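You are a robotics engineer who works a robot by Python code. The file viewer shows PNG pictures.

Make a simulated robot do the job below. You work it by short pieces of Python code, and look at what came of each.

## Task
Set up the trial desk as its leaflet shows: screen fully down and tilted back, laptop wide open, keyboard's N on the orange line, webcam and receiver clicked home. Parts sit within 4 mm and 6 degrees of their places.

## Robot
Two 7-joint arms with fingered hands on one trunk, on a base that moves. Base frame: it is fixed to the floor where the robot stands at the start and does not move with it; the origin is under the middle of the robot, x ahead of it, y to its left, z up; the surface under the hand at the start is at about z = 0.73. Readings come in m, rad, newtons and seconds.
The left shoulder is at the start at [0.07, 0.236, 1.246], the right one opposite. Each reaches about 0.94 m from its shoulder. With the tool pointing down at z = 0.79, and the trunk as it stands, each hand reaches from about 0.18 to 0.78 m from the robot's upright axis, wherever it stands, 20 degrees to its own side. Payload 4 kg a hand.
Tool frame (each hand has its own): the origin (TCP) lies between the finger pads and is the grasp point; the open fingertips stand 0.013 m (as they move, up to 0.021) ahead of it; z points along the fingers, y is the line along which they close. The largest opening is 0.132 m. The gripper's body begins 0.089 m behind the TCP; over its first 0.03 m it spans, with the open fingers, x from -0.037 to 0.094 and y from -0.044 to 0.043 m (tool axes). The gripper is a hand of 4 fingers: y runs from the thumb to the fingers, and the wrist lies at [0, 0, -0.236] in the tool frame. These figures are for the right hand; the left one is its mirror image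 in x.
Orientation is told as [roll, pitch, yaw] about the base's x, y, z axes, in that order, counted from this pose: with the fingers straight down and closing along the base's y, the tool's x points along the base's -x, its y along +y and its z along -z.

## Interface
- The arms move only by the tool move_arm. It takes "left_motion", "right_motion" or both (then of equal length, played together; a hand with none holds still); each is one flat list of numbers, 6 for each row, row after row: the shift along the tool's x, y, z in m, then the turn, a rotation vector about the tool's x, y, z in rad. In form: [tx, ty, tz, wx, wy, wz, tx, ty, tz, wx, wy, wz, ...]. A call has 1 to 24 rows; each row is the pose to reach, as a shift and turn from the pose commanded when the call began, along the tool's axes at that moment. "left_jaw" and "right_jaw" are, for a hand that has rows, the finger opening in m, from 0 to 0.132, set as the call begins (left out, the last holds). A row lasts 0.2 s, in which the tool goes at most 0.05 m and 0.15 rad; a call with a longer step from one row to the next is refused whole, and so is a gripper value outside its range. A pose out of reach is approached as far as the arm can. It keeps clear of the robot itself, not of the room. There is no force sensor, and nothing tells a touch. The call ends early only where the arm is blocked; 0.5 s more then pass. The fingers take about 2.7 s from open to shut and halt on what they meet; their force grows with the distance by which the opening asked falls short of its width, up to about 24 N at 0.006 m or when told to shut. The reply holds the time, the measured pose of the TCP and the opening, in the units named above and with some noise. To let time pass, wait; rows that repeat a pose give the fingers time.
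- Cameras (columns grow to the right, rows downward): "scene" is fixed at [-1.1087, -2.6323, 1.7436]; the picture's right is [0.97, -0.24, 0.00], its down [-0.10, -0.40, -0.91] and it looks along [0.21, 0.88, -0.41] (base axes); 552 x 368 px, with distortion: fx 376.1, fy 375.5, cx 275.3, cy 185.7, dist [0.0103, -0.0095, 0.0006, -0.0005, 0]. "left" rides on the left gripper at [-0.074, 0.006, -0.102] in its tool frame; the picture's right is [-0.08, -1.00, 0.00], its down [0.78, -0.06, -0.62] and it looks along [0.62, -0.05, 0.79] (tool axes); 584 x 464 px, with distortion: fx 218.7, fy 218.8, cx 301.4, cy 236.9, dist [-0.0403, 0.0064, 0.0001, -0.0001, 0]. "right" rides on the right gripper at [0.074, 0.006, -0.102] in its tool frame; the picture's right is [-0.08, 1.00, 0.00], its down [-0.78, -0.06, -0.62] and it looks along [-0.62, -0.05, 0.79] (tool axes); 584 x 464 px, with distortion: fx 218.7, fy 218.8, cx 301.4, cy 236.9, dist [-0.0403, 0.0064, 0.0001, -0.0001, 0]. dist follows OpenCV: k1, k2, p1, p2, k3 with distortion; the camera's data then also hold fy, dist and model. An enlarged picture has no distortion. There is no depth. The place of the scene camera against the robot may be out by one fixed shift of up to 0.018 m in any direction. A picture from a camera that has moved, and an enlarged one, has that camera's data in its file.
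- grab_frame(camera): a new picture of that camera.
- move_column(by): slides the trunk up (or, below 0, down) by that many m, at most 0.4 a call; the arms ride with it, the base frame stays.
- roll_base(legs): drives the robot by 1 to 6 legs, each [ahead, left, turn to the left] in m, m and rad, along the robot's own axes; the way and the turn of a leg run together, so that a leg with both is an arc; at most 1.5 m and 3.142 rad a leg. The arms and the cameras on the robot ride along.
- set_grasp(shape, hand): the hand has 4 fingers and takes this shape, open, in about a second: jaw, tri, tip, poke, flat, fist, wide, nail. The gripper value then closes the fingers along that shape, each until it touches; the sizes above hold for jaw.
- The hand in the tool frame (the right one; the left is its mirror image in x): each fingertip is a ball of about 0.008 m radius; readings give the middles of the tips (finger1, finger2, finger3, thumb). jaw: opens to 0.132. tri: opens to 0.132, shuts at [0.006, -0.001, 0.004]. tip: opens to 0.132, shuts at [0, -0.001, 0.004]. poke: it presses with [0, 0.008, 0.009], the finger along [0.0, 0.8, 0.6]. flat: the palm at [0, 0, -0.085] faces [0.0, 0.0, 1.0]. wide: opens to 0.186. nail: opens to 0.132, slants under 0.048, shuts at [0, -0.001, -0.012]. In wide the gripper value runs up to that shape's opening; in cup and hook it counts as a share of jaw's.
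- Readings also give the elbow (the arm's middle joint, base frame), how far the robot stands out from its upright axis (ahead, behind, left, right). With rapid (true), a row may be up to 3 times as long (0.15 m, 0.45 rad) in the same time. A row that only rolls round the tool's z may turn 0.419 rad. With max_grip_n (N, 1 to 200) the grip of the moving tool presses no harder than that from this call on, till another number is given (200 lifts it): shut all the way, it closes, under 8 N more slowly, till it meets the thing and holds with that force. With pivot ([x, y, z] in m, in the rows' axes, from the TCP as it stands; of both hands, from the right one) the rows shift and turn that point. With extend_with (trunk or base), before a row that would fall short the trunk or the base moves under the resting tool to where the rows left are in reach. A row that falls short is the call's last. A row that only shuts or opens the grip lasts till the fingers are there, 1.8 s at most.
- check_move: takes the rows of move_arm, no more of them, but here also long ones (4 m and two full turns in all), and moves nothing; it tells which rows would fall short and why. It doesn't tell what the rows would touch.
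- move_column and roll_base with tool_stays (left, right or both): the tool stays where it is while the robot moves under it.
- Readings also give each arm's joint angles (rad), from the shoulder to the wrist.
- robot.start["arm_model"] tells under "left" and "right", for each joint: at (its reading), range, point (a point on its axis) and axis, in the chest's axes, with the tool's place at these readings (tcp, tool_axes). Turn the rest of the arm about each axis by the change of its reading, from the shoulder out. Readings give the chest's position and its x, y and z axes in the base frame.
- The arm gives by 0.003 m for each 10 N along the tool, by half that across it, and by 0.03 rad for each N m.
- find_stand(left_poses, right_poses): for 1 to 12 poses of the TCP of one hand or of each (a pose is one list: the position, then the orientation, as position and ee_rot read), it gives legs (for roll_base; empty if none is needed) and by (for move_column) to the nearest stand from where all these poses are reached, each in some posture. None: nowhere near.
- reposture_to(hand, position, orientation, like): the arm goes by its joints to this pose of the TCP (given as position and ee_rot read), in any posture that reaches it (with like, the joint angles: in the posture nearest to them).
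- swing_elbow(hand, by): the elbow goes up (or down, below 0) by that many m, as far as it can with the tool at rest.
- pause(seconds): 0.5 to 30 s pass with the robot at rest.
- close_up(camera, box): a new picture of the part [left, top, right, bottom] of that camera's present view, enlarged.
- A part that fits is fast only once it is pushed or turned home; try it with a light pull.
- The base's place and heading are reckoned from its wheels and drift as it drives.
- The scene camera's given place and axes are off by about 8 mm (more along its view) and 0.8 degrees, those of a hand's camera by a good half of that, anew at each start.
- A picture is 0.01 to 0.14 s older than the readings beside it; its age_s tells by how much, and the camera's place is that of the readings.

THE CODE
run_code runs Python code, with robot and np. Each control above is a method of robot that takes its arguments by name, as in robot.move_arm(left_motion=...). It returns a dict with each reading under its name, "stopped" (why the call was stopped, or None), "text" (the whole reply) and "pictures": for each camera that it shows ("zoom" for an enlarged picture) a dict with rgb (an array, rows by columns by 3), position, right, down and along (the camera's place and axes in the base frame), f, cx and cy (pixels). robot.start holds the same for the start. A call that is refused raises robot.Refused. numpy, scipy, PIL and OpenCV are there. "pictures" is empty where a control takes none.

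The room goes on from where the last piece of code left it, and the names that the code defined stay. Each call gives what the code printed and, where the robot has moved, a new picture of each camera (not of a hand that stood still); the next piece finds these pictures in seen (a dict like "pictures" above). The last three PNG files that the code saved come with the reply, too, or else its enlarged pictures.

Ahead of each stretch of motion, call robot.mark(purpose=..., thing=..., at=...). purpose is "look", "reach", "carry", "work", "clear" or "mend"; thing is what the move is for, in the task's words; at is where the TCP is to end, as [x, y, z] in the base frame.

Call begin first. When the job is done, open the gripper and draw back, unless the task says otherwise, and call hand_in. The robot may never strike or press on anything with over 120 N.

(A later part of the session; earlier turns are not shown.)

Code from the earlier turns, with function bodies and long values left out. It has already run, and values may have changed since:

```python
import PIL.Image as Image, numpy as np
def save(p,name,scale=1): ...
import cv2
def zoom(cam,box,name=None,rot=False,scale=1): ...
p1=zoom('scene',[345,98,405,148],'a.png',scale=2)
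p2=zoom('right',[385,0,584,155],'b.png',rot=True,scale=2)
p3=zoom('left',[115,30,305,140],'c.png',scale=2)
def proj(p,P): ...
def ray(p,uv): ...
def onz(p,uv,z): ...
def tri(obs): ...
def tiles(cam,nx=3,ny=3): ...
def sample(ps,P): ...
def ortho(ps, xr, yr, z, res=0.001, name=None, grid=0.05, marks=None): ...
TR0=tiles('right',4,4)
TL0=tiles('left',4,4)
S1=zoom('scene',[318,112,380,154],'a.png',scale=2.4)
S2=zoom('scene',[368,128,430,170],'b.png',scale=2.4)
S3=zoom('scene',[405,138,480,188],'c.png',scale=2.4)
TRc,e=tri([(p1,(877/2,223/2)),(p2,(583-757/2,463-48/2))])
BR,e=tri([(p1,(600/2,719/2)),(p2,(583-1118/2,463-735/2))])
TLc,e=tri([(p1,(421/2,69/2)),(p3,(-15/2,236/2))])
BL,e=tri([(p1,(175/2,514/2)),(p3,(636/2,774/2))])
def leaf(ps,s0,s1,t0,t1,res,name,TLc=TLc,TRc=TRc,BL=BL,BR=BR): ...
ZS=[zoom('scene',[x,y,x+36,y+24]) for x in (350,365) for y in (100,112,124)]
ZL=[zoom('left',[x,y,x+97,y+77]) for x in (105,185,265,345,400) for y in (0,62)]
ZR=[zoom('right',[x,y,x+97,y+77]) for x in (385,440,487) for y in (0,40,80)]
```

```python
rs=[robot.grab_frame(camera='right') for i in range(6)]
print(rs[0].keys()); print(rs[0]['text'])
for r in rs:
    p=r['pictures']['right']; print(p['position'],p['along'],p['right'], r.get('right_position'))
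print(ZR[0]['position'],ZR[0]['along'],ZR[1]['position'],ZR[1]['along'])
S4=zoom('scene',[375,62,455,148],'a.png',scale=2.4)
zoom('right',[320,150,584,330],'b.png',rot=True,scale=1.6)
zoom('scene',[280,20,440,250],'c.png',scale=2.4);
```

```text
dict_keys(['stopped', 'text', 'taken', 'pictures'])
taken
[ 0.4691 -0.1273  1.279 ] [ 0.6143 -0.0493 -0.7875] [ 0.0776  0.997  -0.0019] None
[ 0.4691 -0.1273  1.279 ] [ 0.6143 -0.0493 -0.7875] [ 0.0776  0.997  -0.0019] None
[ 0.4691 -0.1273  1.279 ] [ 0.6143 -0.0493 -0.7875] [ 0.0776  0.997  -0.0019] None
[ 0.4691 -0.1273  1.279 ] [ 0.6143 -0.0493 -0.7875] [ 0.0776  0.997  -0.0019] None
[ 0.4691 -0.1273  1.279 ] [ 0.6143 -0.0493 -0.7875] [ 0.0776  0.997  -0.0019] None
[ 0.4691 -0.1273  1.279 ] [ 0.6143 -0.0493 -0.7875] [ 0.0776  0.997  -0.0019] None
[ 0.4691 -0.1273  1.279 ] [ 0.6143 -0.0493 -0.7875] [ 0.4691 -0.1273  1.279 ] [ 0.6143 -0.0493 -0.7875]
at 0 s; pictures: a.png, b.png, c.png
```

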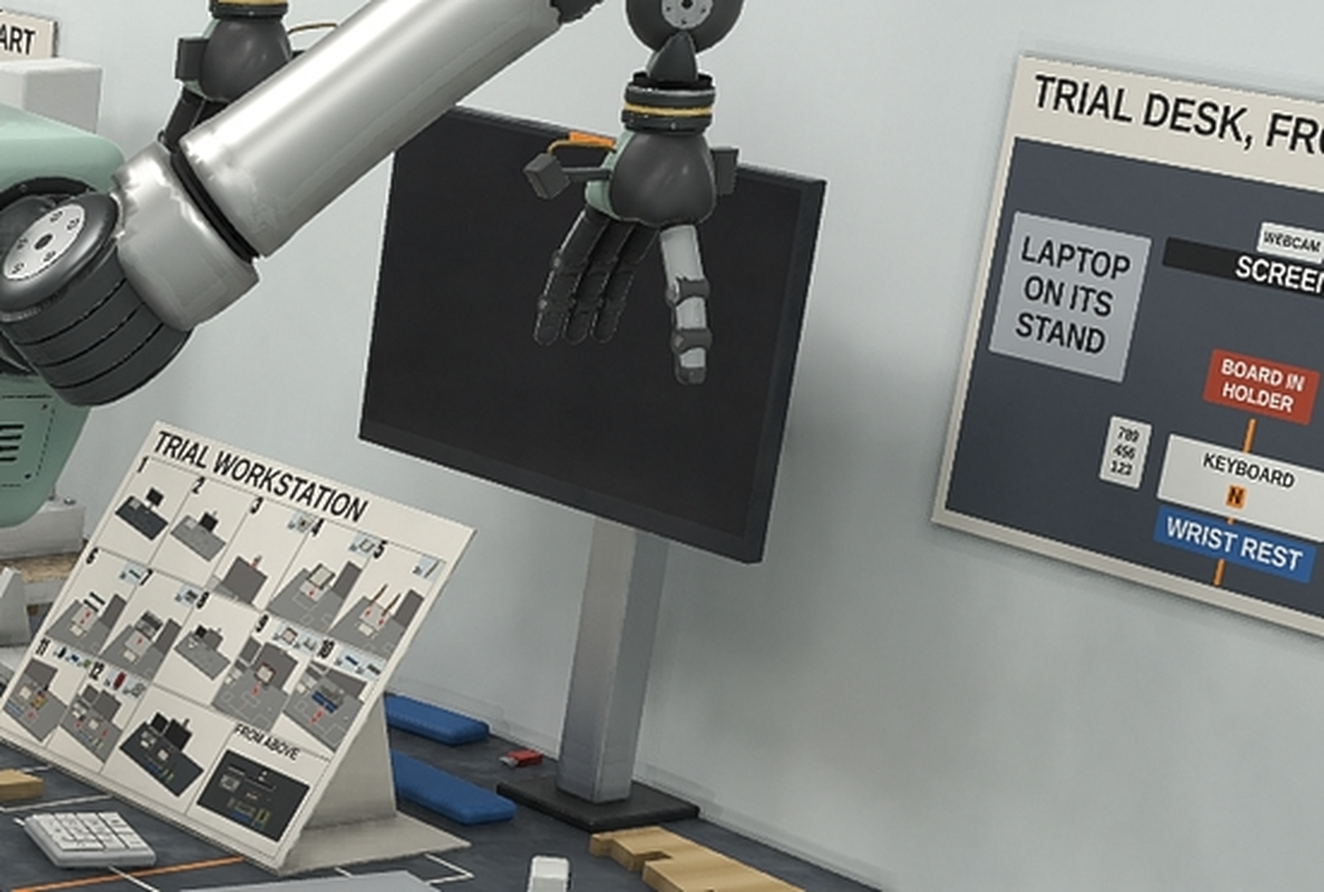

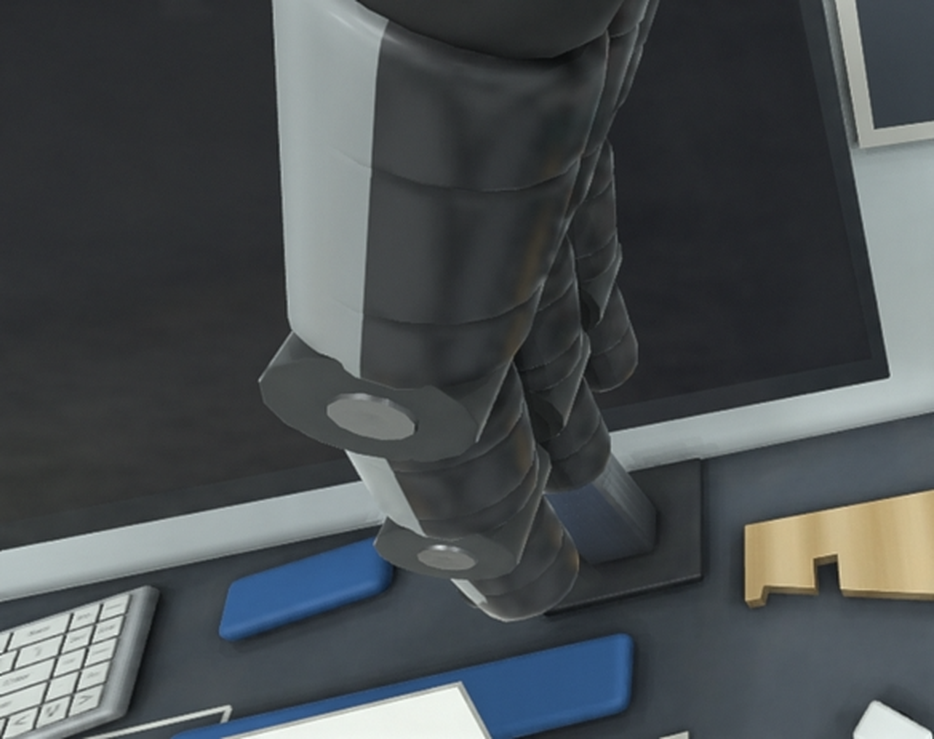

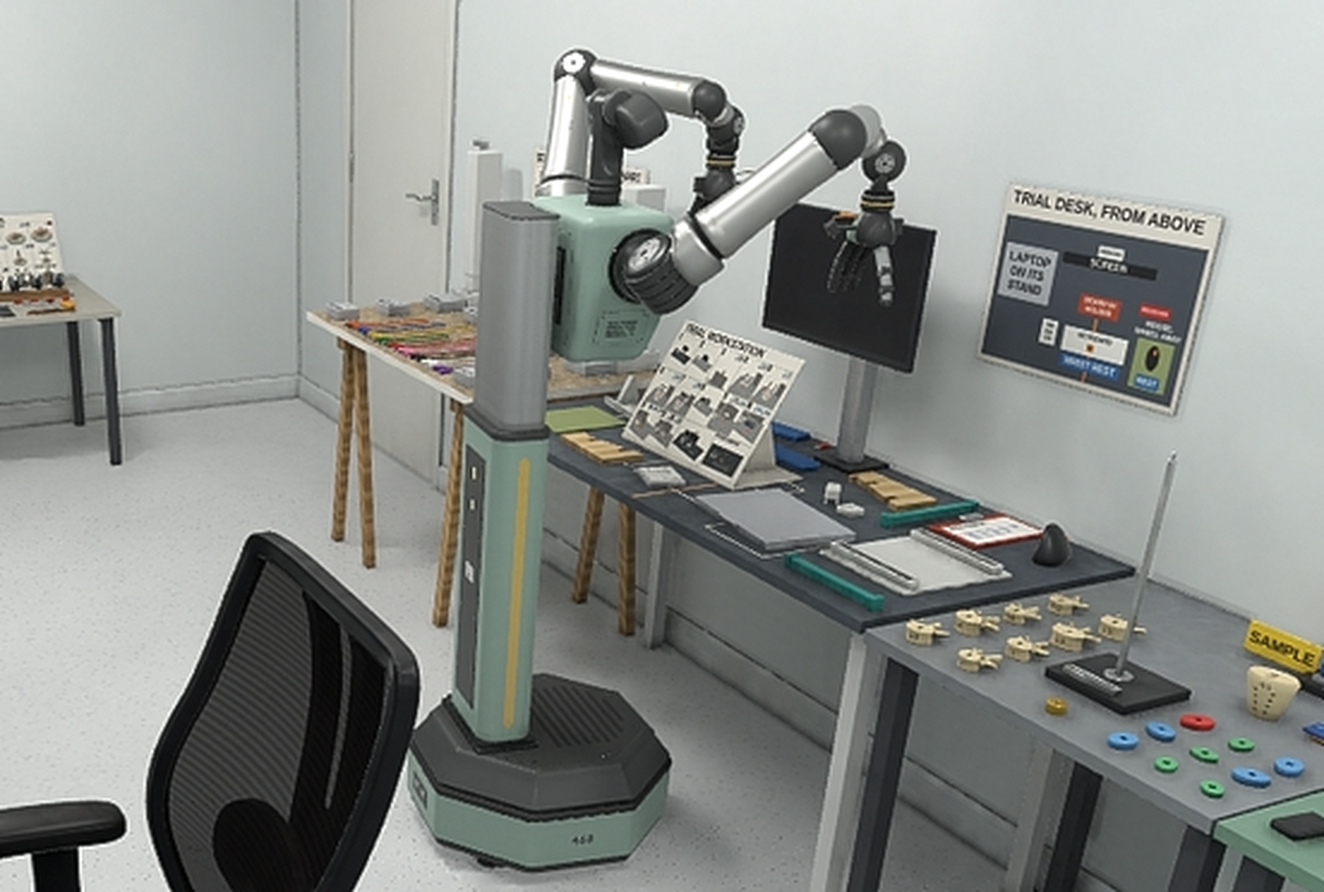

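```python
from scipy.spatial.transform import Rotation as Rot, Slerp
from scipy.optimize import least_squares
np.set_printoptions(precision=4,suppress=True,linewidth=160)
R0=np.diag([-1.,1,-1])
def Rrpy(rpy): return Rot.from_euler('xyz',rpy).as_matrix()@R0
def rpyR(R): return Rot.from_matrix(R@R0.T).as_euler('xyz')
def Rz(a): return Rot.from_euler('z',a).as_matrix()
def Rx(a): return Rot.from_euler('x',a).as_matrix()
def Ry(a): return Rot.from_euler('y',a).as_matrix()
rad=np.radians; deg=np.degrees
def gridzoom(p,name,scale=2,step=50,rot=False):
    a=p['rgb'].copy(); a=cv2.resize(a,None,fx=scale,fy=scale,interpolation=cv2.INTER_CUBIC)
    save(a,name)
a=zoom('left',[440,0,537,77],'a.png',scale=1.5)
b=zoom('right',[420,100,517,177],'b.png',scale=1.5)
c=zoom('left',[85,20,182,97],'c.png',scale=1.5)
```

```text
at 0 s; pictures: a.png, b.png, c.png
```

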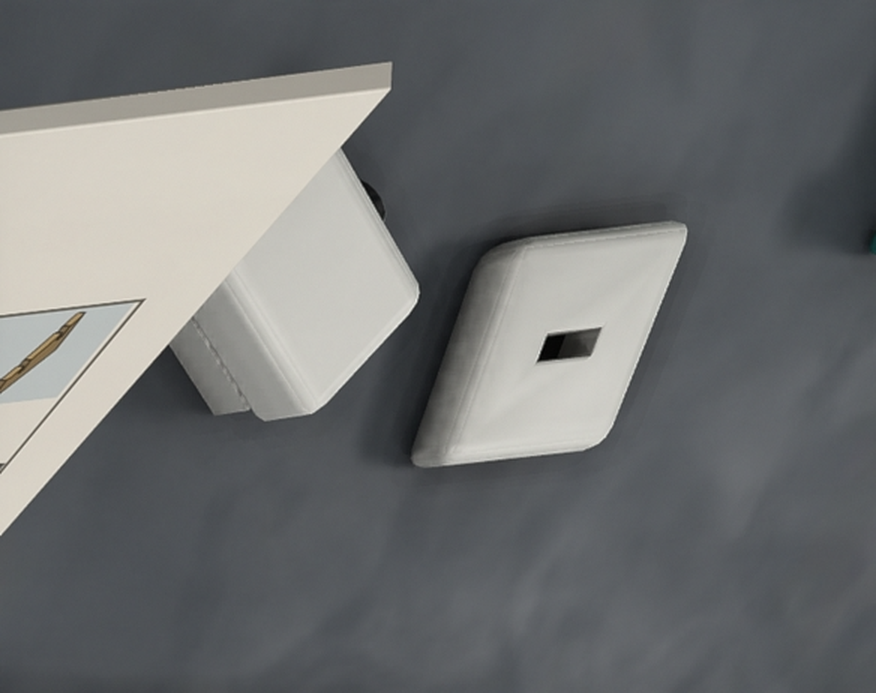

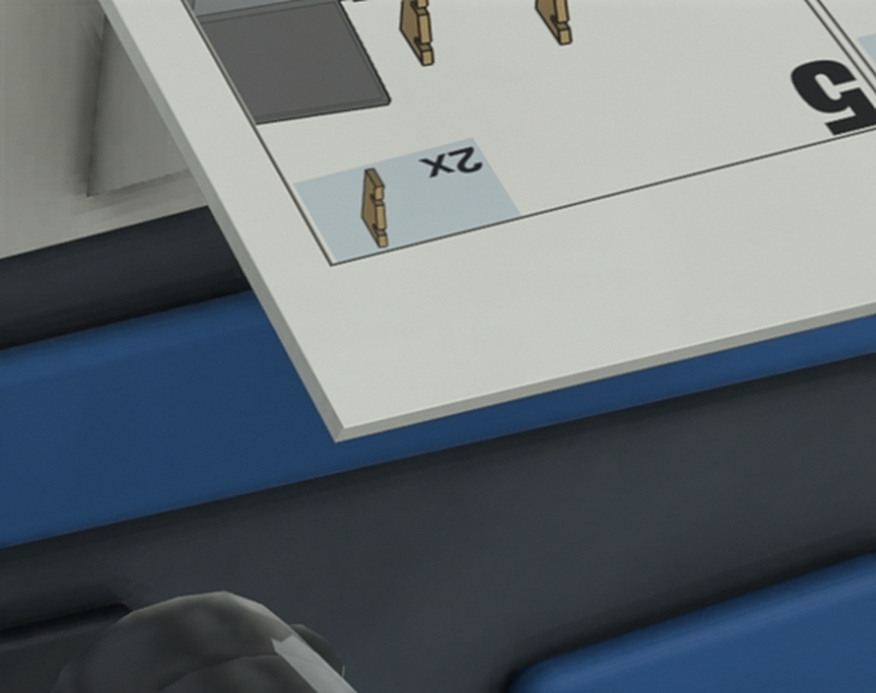

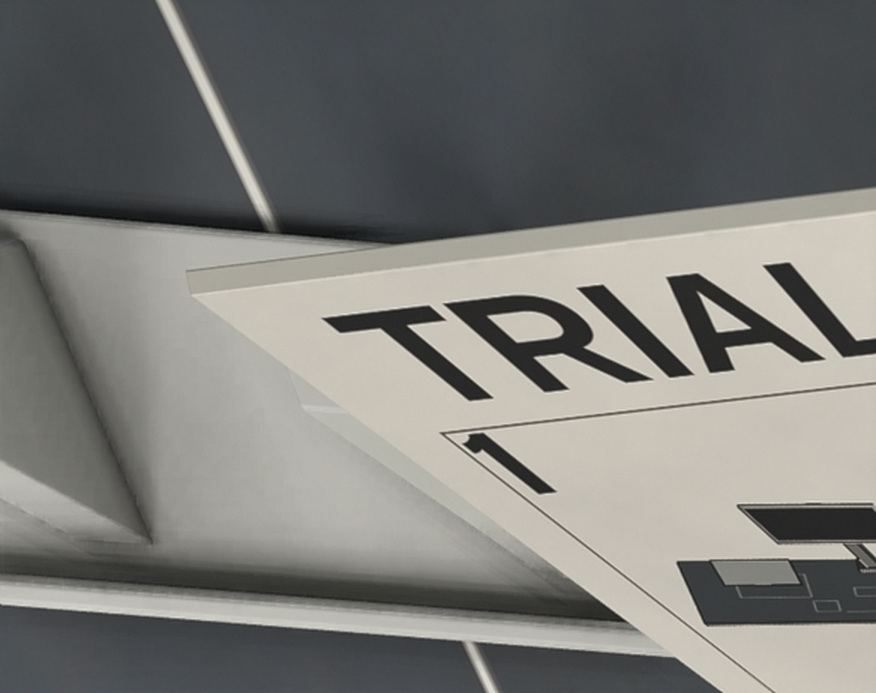

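```python
def S(uv,s): return (np.array(uv,float)+0.5)/s-0.5
TRf,e=tri([(a,S((390,88),1.5)),(b,S((343,428),1.5))]); print('TR',TRf,e)
TLf=onz(c,S((191,293),1.5),TRf[2]); print('TL',TLf,np.linalg.norm(TLf-TRf),deg(np.arctan2(TRf[0]-TLf[0],TLf[1]-TRf[1])))
lib=r'''
import numpy as np, cv2, pickle, os, time
import PIL.Image as Image
from scipy.spatial.transform import Rotation as Rot, Slerp
HANDS=('left','right')
def meas(r,h): return np.array(r[h+'_position'],float),Rrpy(r[h+'_ee_rot'])
def hi(cam,n=4,keep=True):
    base=robot.grab_frame(camera=cam)['pictures'][cam]
    ts=tiles(cam,n,n); f=base['f']*n*0.95
    H0,W0=base['rgb'].shape[:2]; k=f/base['f']
    W,H=int(W0*k*1.06),int(H0*k*1.06); cx,cy=base['cx']*k*1.06,base['cy']*k*1.06
    img=np.zeros((H,W,3),np.float32); wt=np.zeros((H,W),np.float32)
    for t in ts:
        h,w=t['rgb'].shape[:2]
        uu,vv=np.meshgrid(np.linspace(5,w-6,24),np.linspace(5,h-6,20))
        P=t['position']+((uu-t['cx'])/t['f'])[...,None]*t['right']+((vv-t['cy'])/t['f'])[...,None]*t['down']+t['along']
        q=proj(base,P).astype(np.float32); ok=(q[...,0]>1)&(q[...,0]<W0-2)&(q[...,1]>1)&(q[...,1]<H0-2)
        A=cv2.remap(cv2.blur(base['rgb'],(3,3)),q[...,0],q[...,1],cv2.INTER_LINEAR)[ok].astype(float)
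        B=cv2.remap(cv2.blur(t['rgb'],(3*n,3*n)),uu.astype(np.float32),vv.astype(np.float32),cv2.INTER_LINEAR)[ok].astype(float)
        g=A.mean(0)/np.maximum(B.mean(0),1)
        s=f/t['f']; M=np.array([[s,0,cx-s*t['cx']],[0,s,cy-s*t['cy']]])
        ww=np.minimum.outer(np.minimum(np.arange(h),np.arange(h)[::-1]),np.minimum(np.arange(w),np.arange(w)[::-1])).astype(np.float32)
        ww=np.clip(ww,0,20)**2
        im=cv2.warpAffine((t['rgb']*g).astype(np.float32),M,(W,H),flags=cv2.INTER_CUBIC,borderMode=cv2.BORDER_REPLICATE); w2=cv2.warpAffine(ww,M,(W,H))
        img+=im*w2[...,None]; wt+=w2
    img=np.clip(img/np.maximum(wt,1e-3)[...,None],0,255).astype(np.uint8)
    p=dict(rgb=img,f=f,cx=cx,cy=cy,cam=cam,stand=G['stand'],**{k_:np.array(base[k_]) for k_ in ('position','right','down','along')})
    tag(p)
    if keep:
        p['id']=len(PICS); PICS.append(p)
    return p
def tag(p):
    cam=p['cam']
    p['raw']={k_:np.array(p[k_]) for k_ in ('position','right','down','along')}
    if cam!='scene':
        p['tcp']=meas(G['last'],cam); p['tips']=np.array(G['last'][cam+'_fingertips']); p['cmd']=(CMD[cam][0].copy(),CMD[cam][1].copy())
    return p
def ease(n):
    t=np.linspace(0,1,n+1)
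    if n<=3: return t
    r=min(0.5,2.0/n); vmax=1/(1-r)
    return np.where(t<r,vmax*t*t/(2*r),np.where(t>1-r,1-vmax*(1-t)**2/(2*r),vmax*(t-r/2)))
def dense(start,wps,blend):
    Ps=[start[0]]+[np.array(w[0],float) for w in wps]; Rs=[start[1]]+[w[1] for w in wps]
    # corner-rounded polyline, sampled finely; parameter q runs 0..len(wps)
    m=len(wps); qs=np.linspace(0,m,m*100+1); Ps=np.array(Ps)
    P=np.stack([np.interp(qs,np.arange(m+1),Ps[:,i]) for i in range(3)],1)
    RR=Slerp(np.arange(m+1),Rot.from_matrix(np.array(Rs)))(qs).as_matrix()
    for j in range(1,m):
        l0=np.linalg.norm(Ps[j]-Ps[j-1]); l1=np.linalg.norm(Ps[j+1]-Ps[j])
        if blend<=0 or l0<1e-4 or l1<1e-4: continue
        a=int(100*min(0.45,blend/l0)); b=int(100*min(0.45,blend/l1))
        if a<2 or b<2: continue
        i0,i1=100*j-a,100*j+b
        t=np.concatenate([np.linspace(0,.5,a+1)[:-1],np.linspace(.5,1,b+1)])[:,None]
        P[i0:i1+1]=(1-t)**2*P[i0].copy()+2*t*(1-t)*Ps[j]+t*t*P[i1].copy()
    return P,RR
def plan(left=None,right=None,v=0.045,w=0.135,blend=0.05,vs=None):
    W={h:x for h,x in (('left',left),('right',right)) if x is not None}
    D={h:dense(CMD[h],W[h],blend) for h in W}
    cost={}
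    for h,(P,RR) in D.items():
        dp=np.linalg.norm(np.diff(P,axis=0),axis=1); dr=Rot.from_matrix(np.einsum('nij,nik->njk',RR[:-1],RR[1:])).magnitude()
        vv=np.full(len(dp),v)
        if vs is not None and len(vs)==len(W[h]): vv=np.repeat(vs,100)
        cost[h]=np.maximum(dp/vv,dr/(w*np.maximum(vv/v,0.5)))+1e-9
    if len(W)==2 and len(left)==len(right):
        c=np.maximum(cost['left'],cost['right']); cost={h:c for h in W}
    tot=max(c.sum() for c in cost.values())
    n=max(1,int(np.ceil(tot))); 
    while True:
        e=ease(n)
        if np.diff(e).max()*tot<=1.0001: break
        n+=1
    out={}
    for h,(P,RR) in D.items():
        cs=np.concatenate([[0],np.cumsum(cost[h])]); idx=np.interp(e[1:]*cs[-1],cs,np.arange(len(cs)))
        sl=Slerp(np.arange(len(cs)),Rot.from_matrix(RR))(np.clip(idx,0,len(cs)-1)).as_matrix()
        out[h]=[(np.array([np.interp(i,np.arange(len(cs)),P[:,k]) for k in range(3)]),sl[j]) for j,i in enumerate(idx)]
    return out
def rows(start,poses):
    p0,Rs=start; o=[]
    for p,R in poses: o+=list(Rs.T@(p-p0))+list(Rot.from_matrix(Rs.T@R).as_rotvec())
    return [float(x) for x in o]
def check(left=None,right=None,**k):
    pl=plan(left,right,**k); kw={}
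    for h in pl:
        ps=pl[h]; st=int(np.ceil(len(ps)/24)); ps=ps[::-1][::st][::-1]
        kw[h+'_motion']=rows(CMD[h],ps)
    r=robot.check_move(**kw); print('check(%d rows):'%len(next(iter(pl.values()))),r['text']); return r
def report(r,hs=HANDS):
    G['last']=r; LOG.append({k:v for k,v in r.items() if k!='pictures'}); LOG[-1]['cmd']={h:(CMD[h][0].copy(),CMD[h][1].copy()) for h in HANDS}
    for h in hs:
        p,R=meas(r,h); dp=p-CMD[h][0]; dr=Rot.from_matrix(R@CMD[h][1].T).as_rotvec()
        print('%s t=%.1f desk=%s err_mm=%s err_mrad=%s grip=%.4f j=%s elbow=%s'%(h,r['t'],np.round(toD(p),4),np.round(dp*1000,1),np.round(dr*1000,0),r[h+'_grip_width'],np.round(r[h+'_joint angles'],2),np.round(toD(r[h+'_elbow']),2)))
    if r['stopped']: print('STOPPED:',r['stopped'],'|',r['text'][:400])
def resync(hs=HANDS):
    for h in hs: CMD[h]=meas(G['last'],h)
def play(pl,lj=None,rj=None,force=None,quiet=False,**extra):
    n=len(next(iter(pl.values()))); k=int(np.ceil(n/24)); per=int(np.ceil(n/k))
    for c in range(k):
        kw=dict(extra)
        for h in pl: kw[h+'_motion']=rows(CMD[h],pl[h][c*per:(c+1)*per])
        if c==0:
            if lj is not None: kw['left_jaw']=float(lj)
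            if rj is not None: kw['right_jaw']=float(rj)
            if force is not None: kw['max_grip_n']=force
        r=robot.move_arm(**kw)
        for h in pl: CMD[h]=pl[h][c*per:(c+1)*per][-1]
        if r['stopped']:
            report(r,list(pl)); resync(list(pl)); raise RuntimeError('stopped')
    if quiet: G['last']=r
    else: report(r,list(pl))
    return r
def go(left=None,right=None,lj=None,rj=None,force=None,hold=0,quiet=False,extra={},**k):
    pl=plan(left,right,**k)
    for h in pl: pl[h]+= [pl[h][-1]]*hold
    return play(pl,lj,rj,force,quiet,**extra)
def grip(lj=None,rj=None,force=None,n=1):
    pl={h:[CMD[h]]*n for h,j in (('left',lj),('right',rj)) if j is not None}
    return play(pl,lj,rj,force)
def toB(d,st=None):
    s=STAND[G['stand'] if st is None else st]; return Rz(s[0])@np.asarray(d,float)+np.array([s[1],s[2],0])
def toD(p,st=None):
    s=STAND[G['stand'] if st is None else st]; return Rz(-s[0])@(np.asarray(p,float)-np.array([s[1],s[2],0]))
def RB(RD): return Rz(STAND[G['stand']][0])@RD
def RD_(R): return Rz(-STAND[G['stand']][0])@R
def ori(yaw=0,tilt=0,taz=0):
    # desk-frame orientation: yaw about z (deg), then the fingers swung by tilt (deg) toward azimuth taz (deg, 0=away, 90=left)
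    ax=np.array([np.sin(rad(taz)),-np.cos(rad(taz)),0])
    return Rot.from_rotvec(ax*rad(tilt)).as_matrix()@Rz(rad(yaw))@R0
def W(d,R): return (toB(d),RB(R))
def cur(h): return toD(CMD[h][0]),RD_(CMD[h][1])
def mark(purpose,thing,d): robot.mark(purpose=purpose,thing=thing,at=[float(x) for x in toB(d)])
'''
open('lib.py','w').write(lib); exec(lib)
G={'stand':0,'last':robot.start}; PICS=[]; LOG=[]
STAND=[np.array([rad(9.6),0,0])]
CMD={h:(np.array(robot.start[h+'_position']),R0.copy()) for h in HANDS}
t0=time.time(); PR=hi('right'); PL=hi('left'); print(time.time()-t0,PR['rgb'].shape)
print(toD(TRf),toD(TLf))
mid=toD((TRf+TLf)/2); print(mid)
check(left=[W(mid+[0,0,0.07],ori(90,10,180))])
check(right=[W([0.36,-0.42,1.10],ori(60,0,0))])
save(PR,'a.png',0.5)
```

```text
TR [0.5612 0.068  0.9917] [0.0010279098799700732, 0.001027909879970171]
TL [0.491  0.4833 0.9917] 0.42113788457406676 9.585269546044646
57.456847190856934 (1868, 2352, 3)
[ 0.5647 -0.0265  0.9917] [0.5648 0.3946 0.9917]
[0.5647 0.184  0.9917]
check(15 rows): every row is in reach
left fingertips at the last pose, as now bent (base frame): [[0.449, 0.286, 1.071], [0.453, 0.264, 1.071], [0.457, 0.241, 1.071], [0.598, 0.288, 1.046]]
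check(11 rows): every row is in reach
right fingertips at the last pose, as now bent (base frame): [[0.347, -0.352, 1.096], [0.355, -0.33, 1.096], [0.363, -0.309, 1.096], [0.494, -0.382, 1.097]]
at 0 s; pictures: scene, a.png
```

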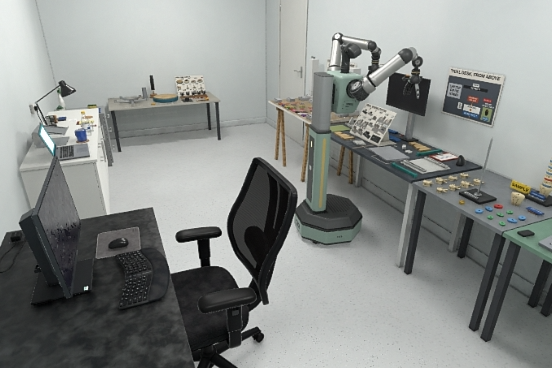

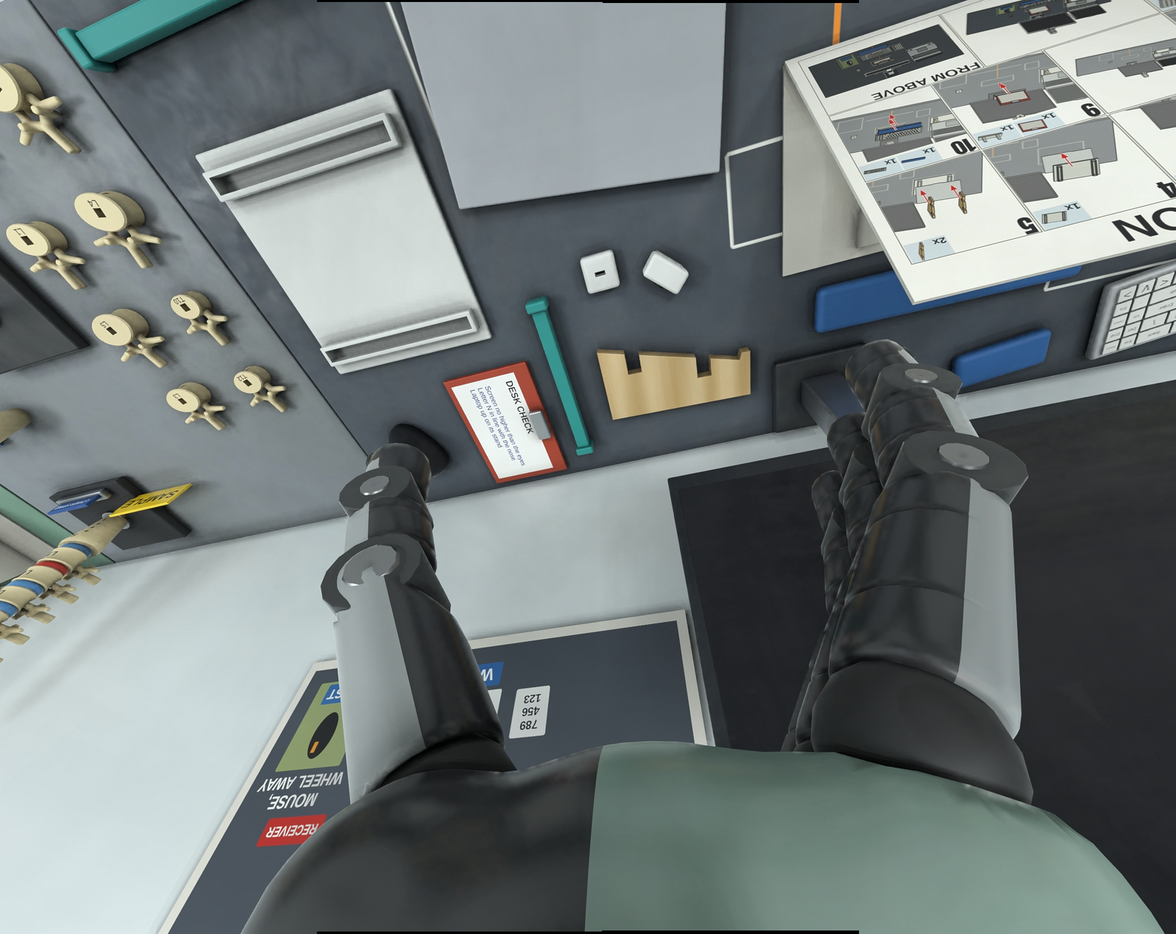

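```python
ZD=0.731
def corr(p,x):
    q=dict(p); Rm=Rot.from_rotvec(x[:3]).as_matrix()
    for k in ('right','down','along'): q[k]=Rm@p[k]
    q['position']=p['position']+x[3:6]; return q
obs=[(p1,S((877,223),2),TRf),(p1,S((421,69),2),TLf),
 (S2,S((612,391),2.4),onz(PR,S((732,248),.5),ZD)),
 (S2,S((610,328),2.4),onz(PR,S((783,276),.5),ZD+.002)),
 (S2,S((869,481),2.4),onz(PR,S((600,273),.5),ZD+.014)),
 (S3,S((800,540),2.4),onz(PR,S((337,373),.5),ZD+.005)),
 (S3,S((303,630),2.4),onz(PR,S((196,156),.5),ZD+.005)),
 (S1,S((716,598),2.4),np.array([0.275,0.253,ZD])),
 (S2,S((387,755),2.4),np.array([0.293,-0.316,ZD]))]
def res(x): return np.concatenate([(proj(corr(p,x),P)-uv)/p['f']*3.3*1000/2 for p,uv,P in obs]+[x[3:]/0.01])
sol=least_squares(res,np.zeros(6)); print(sol.x,np.round(res(sol.x),1)); XS=sol.x
for nm,uv,uv2 in [('screen BR front',(746,562),(668,478))]:
    print(nm,toD(tri([(corr(S4,XS),S(uv,2.4)),(PR,S(uv2,.5))])[0]))
def onplane(p,uv,axis,val):
    o=toD(p['position'],p.get('stand',0)); d=Rz(-STAND[p.get('stand',0)][0])@ray(p,uv); return o+d*(val-o[axis])/d[axis]
s4=corr(S4,XS)
X=toD(tri([(s4,S((746,562),2.4)),(PR,S((668,478),.5))])[0])
for nm,uv in [('TR',(810,184)),('BL',(360,437)),('orange l',(570,140)),('orange r',(612,148))]: print(nm,onplane(s4,S(uv,2.4),0,X[0]))
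print('TR back',onplane(s4,S((826,180),2.4),1,X[1]))
print('receiver',onplane(corr(S2,XS),S((720,150),2.4),2,ZD+0.006),onplane(corr(S2,XS),S((675,157),2.4),2,ZD+0.004))
def orthoD(ps,ur,vr,z,res=0.001,name=None,grid=0.05,marks=None,lines=None,gain=1.0):
    if isinstance(ps,dict): ps=[ps]
    us=np.arange(ur[1],ur[0],-res); vs=np.arange(vr[1],vr[0],-res)
    U,V=np.meshgrid(us,vs,indexing='ij'); Pd=np.stack([U,V,np.full_like(U,z)],-1)
    img=sample([inD(p) for p in ps],Pd)
    if gain!=1: img=(255*(img/255.)**(1/gain)).astype(np.uint8)
    if name:
        o=img.copy(); px=lambda m:(int(round((vr[1]-m[1])/res)),int(round((ur[1]-m[0])/res)))
        if grid:
            g=o.copy(); gu=np.arange(np.ceil(ur[0]/grid)*grid,ur[1],grid); gv=np.arange(np.ceil(vr[0]/grid)*grid,vr[1],grid)
            for x in gu: cv2.line(g,px((x,vr[1])),px((x,vr[0])),(255,255,0),1)
            for y in gv: cv2.line(g,px((ur[1],y)),px((ur[0],y)),(255,255,0),1)
            o=cv2.addWeighted(o,0.8,g,0.2,0)
            for x in gu: cv2.putText(o,'%.2f'%x,(2,px((x,0))[1]-2),0,0.4,(255,255,0),1)
            for y in gv: cv2.putText(o,'%.2f'%y,(px((0,y))[0]+2,12),0,0.4,(255,255,0),1)
        for m in (marks if marks is not None else []): cv2.drawMarker(o,px(m),(255,0,255),cv2.MARKER_CROSS,10,1)
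        for l in (lines if lines is not None else []):
            for i in range(len(l)-1): cv2.line(o,px(l[i]),px(l[i+1]),(255,0,255),1)
        save(o,name)
    return img
def inD(p):
    if p.get('frame')=='D': return p
    q=dict(p); st=p.get('stand',0); Rm=Rz(-STAND[st][0])
    q['position']=toD(p['position'],st)
    for k in ('right','down','along'): q[k]=Rm@p[k]
    q['frame']='D'; return q
A=orthoD(PR,(0.15,0.9),(-0.75,0.8),ZD,0.001); B=orthoD(PL,(0.15,0.9),(-0.75,0.8),ZD,0.001)
orthoD(PR,(0.15,0.9),(-0.75,0.8),ZD,0.001,'a.png',0.1); orthoD(PL,(0.15,0.7),(-0.75,0.8),ZD,0.001,'b.png',0.1);
```

```text
[-0.0112  0.0001  0.0022  0.011   0.0051  0.0057] [-0.4  2.3 -1.   0.5  0.7 -0.6  0.4 -0.7 -0.4  0.6 -0.   0.7  1.2 -0.6  0.5 -1.3 -0.8 -1.1  1.1  0.5  0.6]
screen BR front [ 0.6658 -0.2074  1.0031]
TR [ 0.6658 -0.2082  1.2804]
BL [0.6658 0.2453 1.0026]
orange l [0.6658 0.0442 1.2753]
orange r [ 0.6658 -0.0027  1.276 ]
TR back [ 0.681  -0.2074  1.2821]
receiver [0.7932 0.1315 0.737 ] [0.7737 0.136  0.735 ]
at 0 s; pictures: a.png, b.png
```

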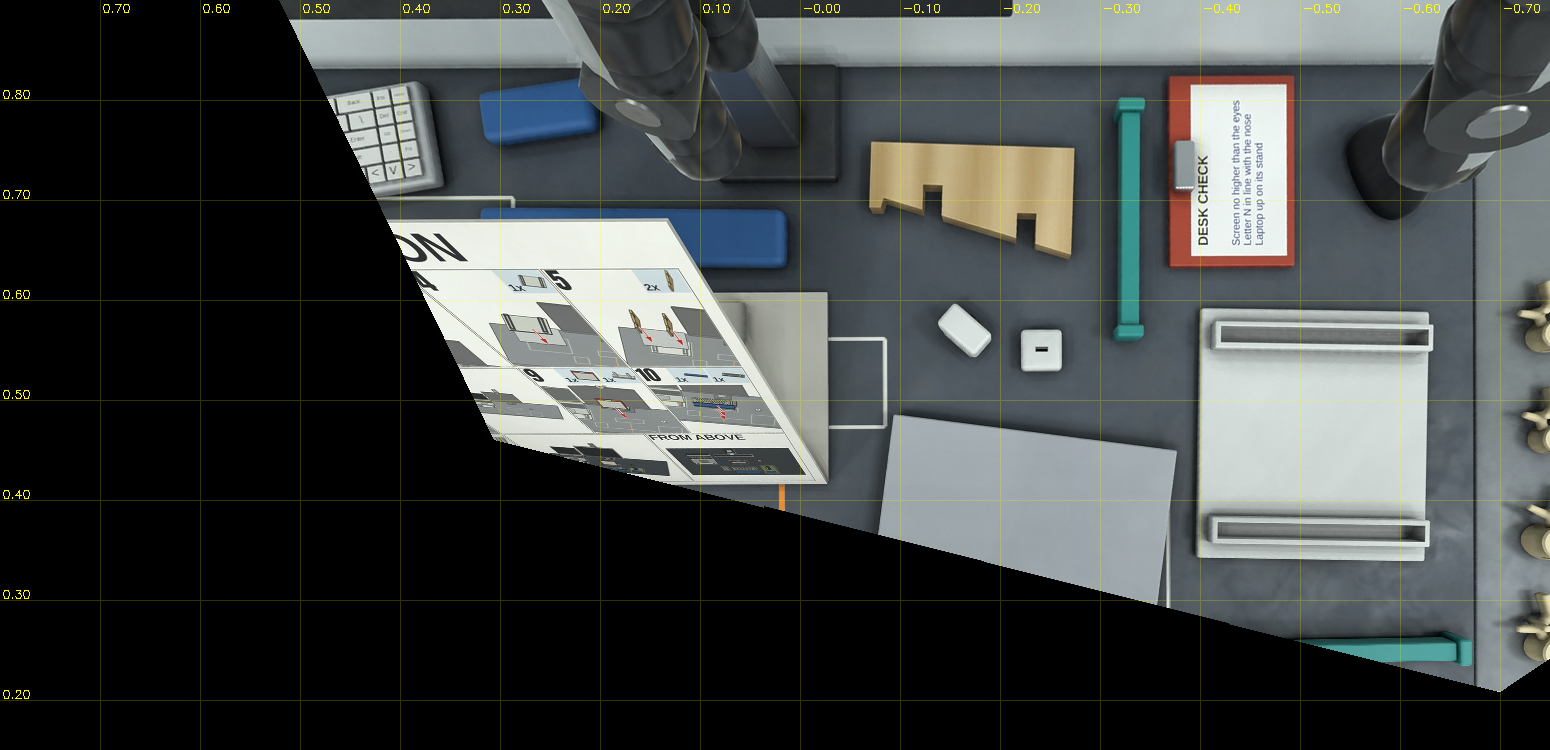

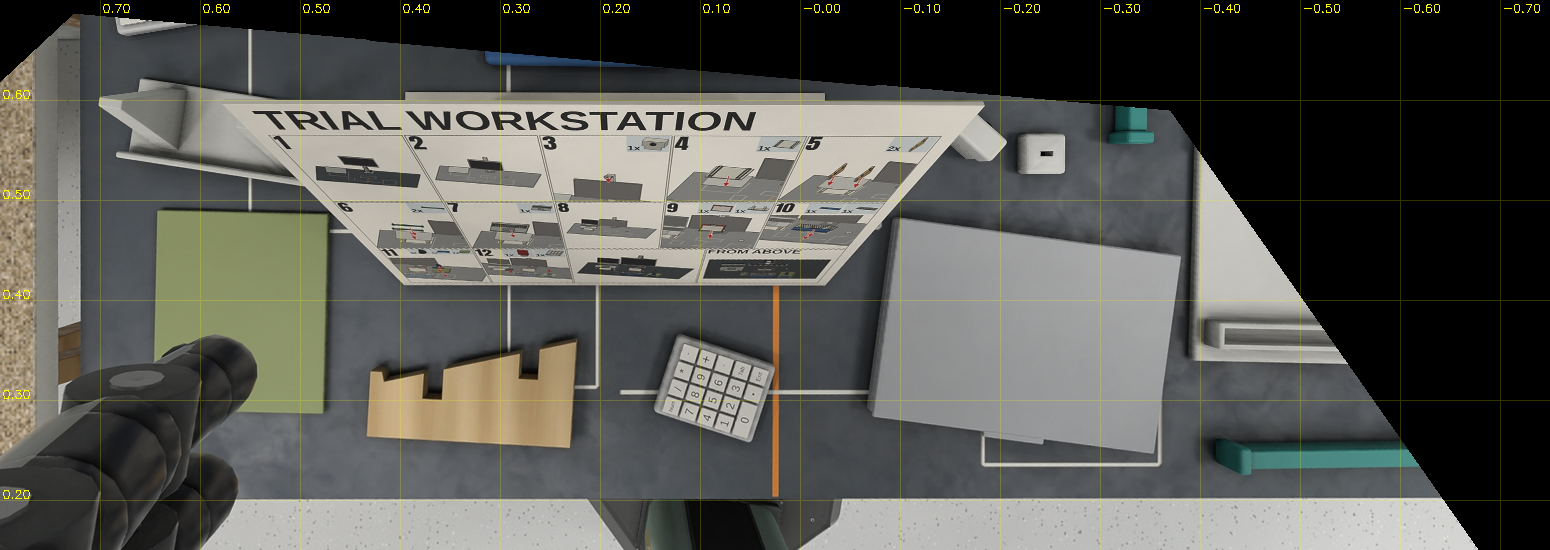

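```python
Rl=ori(90,6,180)
mark('reach','leaflet',[0.555,0.184,0.972])
r=go(left=[W([0.558,0.184,1.05],Rl)],lj=0.07)
PL1=hi('left',3)
orthoD(PL1,(0.15,0.9),(-0.75,0.8),ZD,0.001,'a.png',0.1);
```

```text
left t=4.1 desk=[0.5592 0.1854 1.0497] err_mm=[ 0.9  1.6 -0.3] err_mrad=[-0.  0. -2.] grip=0.0710 j=[-0.79  2.52  0.74  1.76 -1.19  0.64 -0.44] elbow=[0.36 0.37 1.44]
at 4 s; pictures: scene, left, a.png
```

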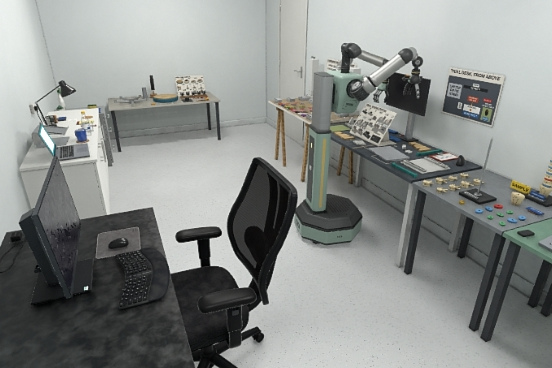

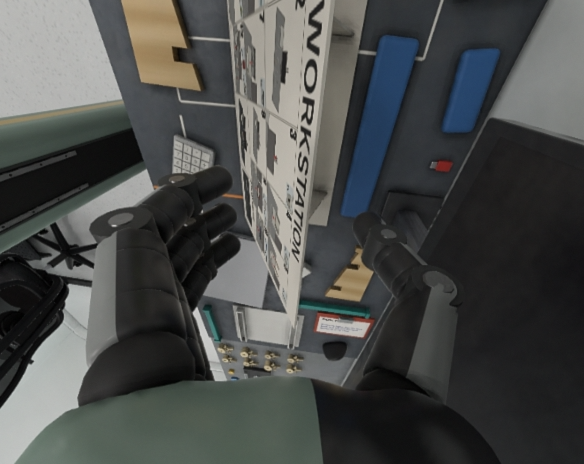

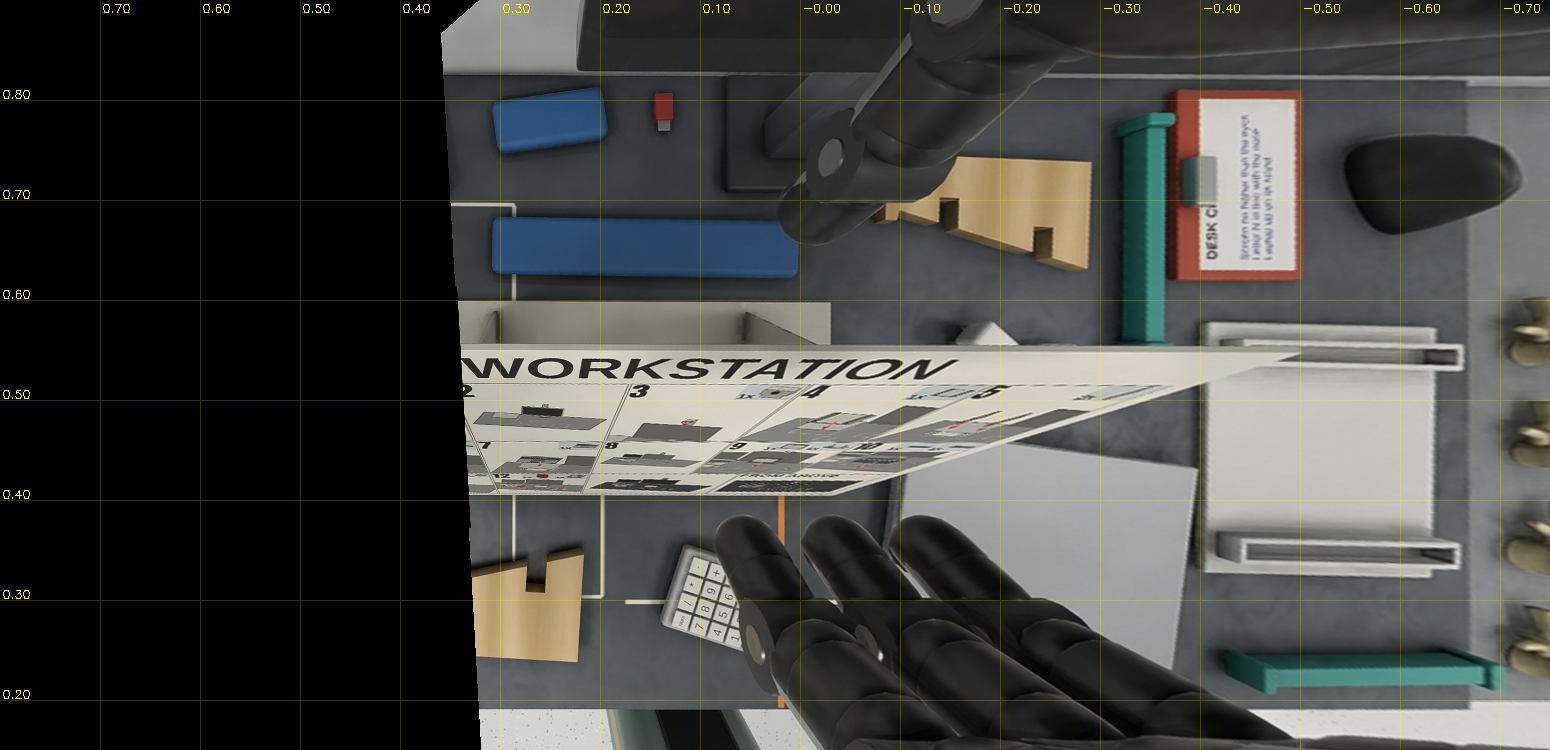

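```python
cal=r'''
from scipy.ndimage import map_coordinates
from scipy.optimize import least_squares
from scipy.sparse import lil_matrix
def seglist(L):
    out=[]
    for b in ('stand','num','hold','pad'):
        u0,u1,v0,v1=[L[b+k] for k in ('u0','u1','v0','v1')]
        out+=[(b+'u0',0,v0,v1),(b+'u1',0,v0,v1),(b+'v0',1,u0,u1),(b+'v1',1,u0,u1)]
    out+=[('kb',0,-0.13,0.175),('orange',1,0.208,0.465)]
    return out
def fixed(p,mount=None,e=None,st=None):
    # picture with the corrected pose, in the desk frame
    raw=p['raw']; C=np.stack([raw['right'],raw['down'],raw['along']],1); U_,_,V_=np.linalg.svd(C); C=U_@V_
    m=MOUNT[p['cam']] if mount is None else mount
    pos=raw['position']+C@m[3:]; C=C@Rot.from_rotvec(m[:3]).as_matrix()
    s=STAND[p['stand']] if st is None else st
    pos=Rz(-s[0])@(pos-np.array([s[1],s[2],0])); C=Rz(-s[0])@C
    if e is None: e=p.get('e',np.zeros(6))
    pos=pos+e[3:]; C=Rot.from_rotvec(e[:3]).as_matrix()@C
    q={k:v for k,v in p.items()}; q.update(position=pos,right=C[:,0],down=C[:,1],along=C[:,2],frame='D'); return q
def inD(p):
    if p.get('frame')=='D': return p
    return fixed(p)
def backz(q,uv,z):
    d=((uv[:,0]-q['cx'])/q['f'])[:,None]*q['right']+((uv[:,1]-q['cy'])/q['f'])[:,None]*q['down']+q['along']
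    return q['position']+d*((z-q['position'][2])/d[:,2])[:,None]
def detect(p,win=0.012):
    q=fixed(p); im=p['rgb'].astype(np.float32); H,Wd=im.shape[:2]; obs=[]
    off=np.arange(-win-0.008,win+0.008,0.0002)
    for nm,ax,a0,a1 in seglist(LN):
        ts=np.arange(a0+0.008,a1-0.006,0.003)
        P=np.zeros((len(ts),len(off),3)); P[...,2]=LN['z']; P[...,ax]=LN[nm]+off[None]; P[...,1-ax]=ts[:,None]
        uv=np.nan_to_num(proj(q,P),nan=-99).astype(np.float32)
        ok=((uv[...,0]>3)&(uv[...,0]<Wd-4)&(uv[...,1]>3)&(uv[...,1]<H-4))
        if ok.sum()==0: continue
        acc=0
        for dt in (-0.001,0,0.001):
            P2=P.copy(); P2[...,1-ax]+=dt; u2=np.nan_to_num(proj(q,P2),nan=-99).astype(np.float32)
            acc=acc+cv2.remap(im,u2[...,0],u2[...,1],cv2.INTER_LINEAR)/3
        sig=(acc[...,0]-acc[...,2]) if nm=='orange' else acc.min(-1)
        hw=14 if nm=='orange' else 8; found=[]
        for i in range(len(ts)):
            s=sig[i]; px=np.linalg.norm(uv[i,len(off)//2+5]-uv[i,len(off)//2])
            if px<0.55: continue
            g=hw+int(6+5/px)+2
            c=np.convolve(s,np.ones(2*hw-3)/(2*hw-3),'same'); sc=np.full(len(s),-1e9); idx=np.arange(g+6,len(s)-g-6)
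            cs=np.convolve(s,np.ones(7)/7,'same')
            sc[idx]=c[idx]-np.maximum(cs[idx-g],cs[idx+g]); sc[~ok[i]]=-1e9
            j=int(np.argmax(sc))
            if sc[j]<45 or not ok[i,j-g-3:j+g+4].all(): continue
            if nm!='orange':
                l,r_=acc[i,j-g],acc[i,j+g]
                if max(l.max(),r_.max())>0.68*c[j] or abs(cs[j-g]-cs[j+g])>0.16*c[j] or l[2]<l[0]-6 or r_[2]<r_[0]-6 or np.ptp(l)>38 or np.ptp(r_)>38: continue
            sg=s[j-g:j+g+1]; wv=np.clip(sg-0.5*(sg.max()+max(cs[j-g],cs[j+g]))*0.85,0,None) if nm!='orange' else np.clip(sg-0.4*sg.max(),0,None)
            if wv.sum()<=0: continue
            wd=(sg>0.5*(sg.max()+0.5*(cs[j-g]+cs[j+g]))).sum()
            if not (1.2*hw<=wd<=2.8*hw): continue
            o=(wv*off[j-g:j+g+1]).sum()/wv.sum(); found.append((ts[i],o,px))
        if len(found)<5: continue
        F=np.array(found); best=None
        for k in range(len(F)):
            for sl in (-0.015,-0.007,0,0.007,0.015):
                inl=np.abs(F[:,1]-F[k,1]-sl*(F[:,0]-F[k,0]))<0.0007
                if best is None or inl.sum()>best.sum(): best=inl
        if best.sum()<5: continue
        F=F[best]; co=np.polyfit(F[:,0],F[:,1],1); rr=F[:,1]-np.polyval(co,F[:,0]); F=F[np.abs(rr)<max(0.00015,2.5*np.std(rr))]
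        for ch in np.array_split(F,max(1,len(F)//6)):
            X=np.zeros(3); X[2]=LN['z']; X[ax]=LN[nm]+ch[:,1].mean(); X[1-ax]=ch[:,0].mean()
            obs.append((nm,ax,proj(q,X),0.00008+0.00025/ch[:,2].mean()))
    p['obs']=obs; return obs
def calib(pics=None,verbose=True,freeze=False):
    pics=[p for p in (pics or PICS) if p['cam']!='scene' and (p.get('obs') or any(p is o[0] for T in TIES for o in T['obs']))]
    names=[k for k in LN]; ns=len(STAND); 
    x0=np.concatenate([MOUNT['left'],MOUNT['right'],[LN[k] for k in names],np.concatenate(STAND)]+[T['X'] for T in TIES]+[p.get('e',np.zeros(6)) for p in pics])
    o1=12; o2=o1+len(names); o2b=o2+3*ns; o3=o2b+3*len(TIES)
    PO=[]
    for p in pics:
        ob=p.get('obs',[])
        PO.append((np.array([names.index(o[0]) for o in ob],int),np.array([o[1] for o in ob],int),np.array([o[2] for o in ob]).reshape(-1,2),np.array([o[3] for o in ob]),[(k,uv) for k,T in enumerate(TIES) for pp,uv in T['obs'] if pp is p]))
    se=np.array([SE[0]]*3+[SE[1]]*3); iz=names.index('z')
    def blocks(x):
        out=[]
        for i,p in enumerate(pics):
            e=x[o3+6*i:o3+6*i+6]; q=fixed(p,x[:6] if p['cam']=='left' else x[6:12],e,x[o2+3*p['stand']:o2+3*p['stand']+3])
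            ni,ax,uv,sg,ti=PO[i]; X=backz(q,uv,x[o1+iz])
            out.append(np.concatenate([(X[np.arange(len(ax)),ax]-x[o1+ni])/sg,e/se/p.get('loose',1)]+[(proj(q,x[o2b+3*k:o2b+3*k+3])-u_)/q['f']/0.0009 for k,u_ in ti]))
        sm=np.array([0.006]*3+[0.003,0.003,0.005])
        out.append(np.concatenate([x[:6]/sm,x[6:12]/sm,(x[o1:o2]-np.array([LN0[k] for k in names]))/np.array([LNS.get(k,0.02) for k in names]),x[o2+1:o2+3]/1e-4]+[(x[o2+3*s:o2+3*s+3]-x[o2+3*s-3:o2+3*s])/0.02 for s in range(1,ns)]))
        return out
    B=blocks(x0); J=lil_matrix((sum(map(len,B)),len(x0))); r0=0
    for i,b in enumerate(B):
        J[r0:r0+len(b),:o3]=1
        if i<len(pics): J[r0:r0+len(b),o3+6*i:o3+6*i+6]=1
        r0+=len(b)
    f=lambda x:np.concatenate(blocks(x))
    from scipy.optimize._numdiff import approx_derivative, group_columns
    gr=group_columns(J.tocsr()); x=x0.copy()
    for it in range(5):
        r=f(x); Jm=approx_derivative(f,x,method='2-point',abs_step=1e-6,sparsity=(J.tocsr(),gr)).toarray()
        w_=1/np.sqrt(1+(r/3)**2) if it>1 else np.ones_like(r)
        A=Jm*w_[:,None]; Hs=A.T@A; x=x-np.linalg.solve(Hs+1e-6*np.eye(len(x)),A.T@(r*w_))
    sd=np.sqrt(np.diag(np.linalg.inv(Hs+1e-6*np.eye(len(x)))))
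    MOUNT['left'],MOUNT['right']=x[:6].copy(),x[6:12].copy()
    for i,k in enumerate(names): LN[k]=x[o1+i]
    for s in range(ns): STAND[s]=x[o2+3*s:o2+3*s+3].copy()
    for k,T in enumerate(TIES): T['X']=x[o2b+3*k:o2b+3*k+3].copy()
    B=blocks(x)
    for i,p in enumerate(pics):
        p['e']=x[o3+6*i:o3+6*i+6].copy()
        if verbose and (verbose>1 or i>=len(pics)-3): print(' pic',p['id'],p['cam'],'st',p['stand'],'n',len(p.get('obs',[])),'rms %.2f'%np.sqrt(np.mean(B[i]**2)),'e',np.round(p['e']*1000,1))
    if verbose:
        print('mountL',np.round(x[:6]*1000,1),'+-',np.round(sd[:6]*1000,1)); print('mountR',np.round(x[6:12]*1000,1),'+-',np.round(sd[6:12]*1000,1))
        print('z %.4f +- %.4f'%(LN['z'],sd[o1+iz]),'stand',np.round(STAND[G['stand']]*1000,1),'+-',np.round(sd[o2+3*G['stand']:o2+3*G['stand']+3]*1000,1))
        if verbose>1: print({k:round(float(LN[k]),4) for k in names})
def outlines():
    ls=[]
    for b in ('stand','num','hold','pad'):
        u0,u1,v0,v1=[LN[b+k] for k in ('u0','u1','v0','v1')]; ls.append([(u0,v0),(u1,v0),(u1,v1),(u0,v1),(u0,v0)])
    return ls+[[(LN['kb'],-0.135),(LN['kb'],0.18)],[(0.205,LN['orange']),(0.47,LN['orange'])]]
def Z(cam,box):
    p=zoom(cam,box); p=dict(p); p['cam']=cam; p['stand']=G['stand']; tag(p)
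    for q in PICS[::-1]:
        if q['cam']==cam and cam!='scene' and np.allclose(q['raw']['position'],p['raw']['position'],atol=2e-4) and 'e' in q: p['e']=q['e']; break
    return p
'''
open('cal.py','w').write(cal); exec(cal)
MOUNT={'left':np.zeros(6),'right':np.zeros(6),'scene':np.zeros(6)}; SE=[0.0015,0.0008]; TIES=[]
LN=dict(standu0=0.467,standu1=0.70,standv0=0.288,standv1=0.549,numu0=0.310,numu1=0.422,numv0=0.201,numv1=0.290,holdu0=0.472,holdu1=0.561,holdv0=-0.085,holdv1=0.128,padu0=0.234,padu1=0.45,padv0=-0.361,padv1=-0.183,kb=0.305,orange=0.021,z=0.731)
LN0=dict(LN); LNS={'z':0.005}
for p in PICS:
    ob=detect(p); print(p['id'],{n:sum(o[0]==n for o in ob) for n in set(o[0] for o in ob)})
calib(verbose=2)
```

```text
0 {'holdu1': 2, 'standu1': 6, 'orange': 1, 'holdv0': 4, 'holdu0': 2, 'padv0': 3}
1 {'padv0': 1, 'standv0': 1, 'standu0': 1, 'numv1': 3, 'kb': 6, 'orange': 10, 'numv0': 5, 'numu0': 1, 'standv1': 5, 'padv1': 1, 'padu0': 9}
2 {'standv0': 2, 'numv1': 3, 'kb': 1, 'standu1': 3, 'orange': 2, 'numv0': 4}
 pic 0 right st 0 n 18 rms 0.17 e [ 0.   0.1 -0.2 -0.1 -0.1  0. ]
 pic 1 left st 0 n 43 rms 0.13 e [-0.1  0.2 -0.3 -0.1 -0.  -0.3]
 pic 2 left st 0 n 15 rms 0.15 e [ 0.  -0.2  0.4  0.2  0.1  0.3]
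mountL [-3.5  5.5  0.3  3.3 -0.  -0.1] +- [2.2 3.2 3.7 1.5 1.8 2.3]
mountR [ 2.3 -1.9  2.2 -1.1 -0.5 -1.3] +- [4.4 4.6 3.7 2.5 2.5 3.3]
z 0.7316 +- 0.0034 stand [168.7   0.   -0. ] +- [4.2 0.1 0.1]
{'standu0': 0.4663, 'standu1': 0.7016, 'standv0': 0.2853, 'standv1': 0.5424, 'numu0': 0.3108, 'numu1': 0.422, 'numv0': 0.1964, 'numv1': 0.2846, 'holdu0': 0.4709, 'holdu1': 0.559, 'holdv0': -0.0861, 'holdv1': 0.128, 'padu0': 0.2329, 'padu1': 0.45, 'padv0': -0.3683, 'padv1': -0.1907, 'kb': 0.3058, 'orange': 0.0177, 'z': 0.7316}
at 4 s; pictures: none, as the robot has not moved
```

```python
def conv(pz,uv,pic):  # pixel of an enlarged picture -> pixel of the stitched one
    return np.array([(uv[0]-pz['cx'])/pz['f']*pic['f']+pic['cx'],(uv[1]-pz['cy'])/pz['f']*pic['f']+pic['cy']])
z1=Z('left',[250,250,347,327]); save(z1,'a.png',1.5)
z2=Z('left',[300,130,460,257]); save(z2,'b.png',1.5)
z3=Z('left',[300,0,460,127]); save(z3,'c.png',1.5)
```

```text
at 4 s; pictures: a.png, b.png, c.png
```

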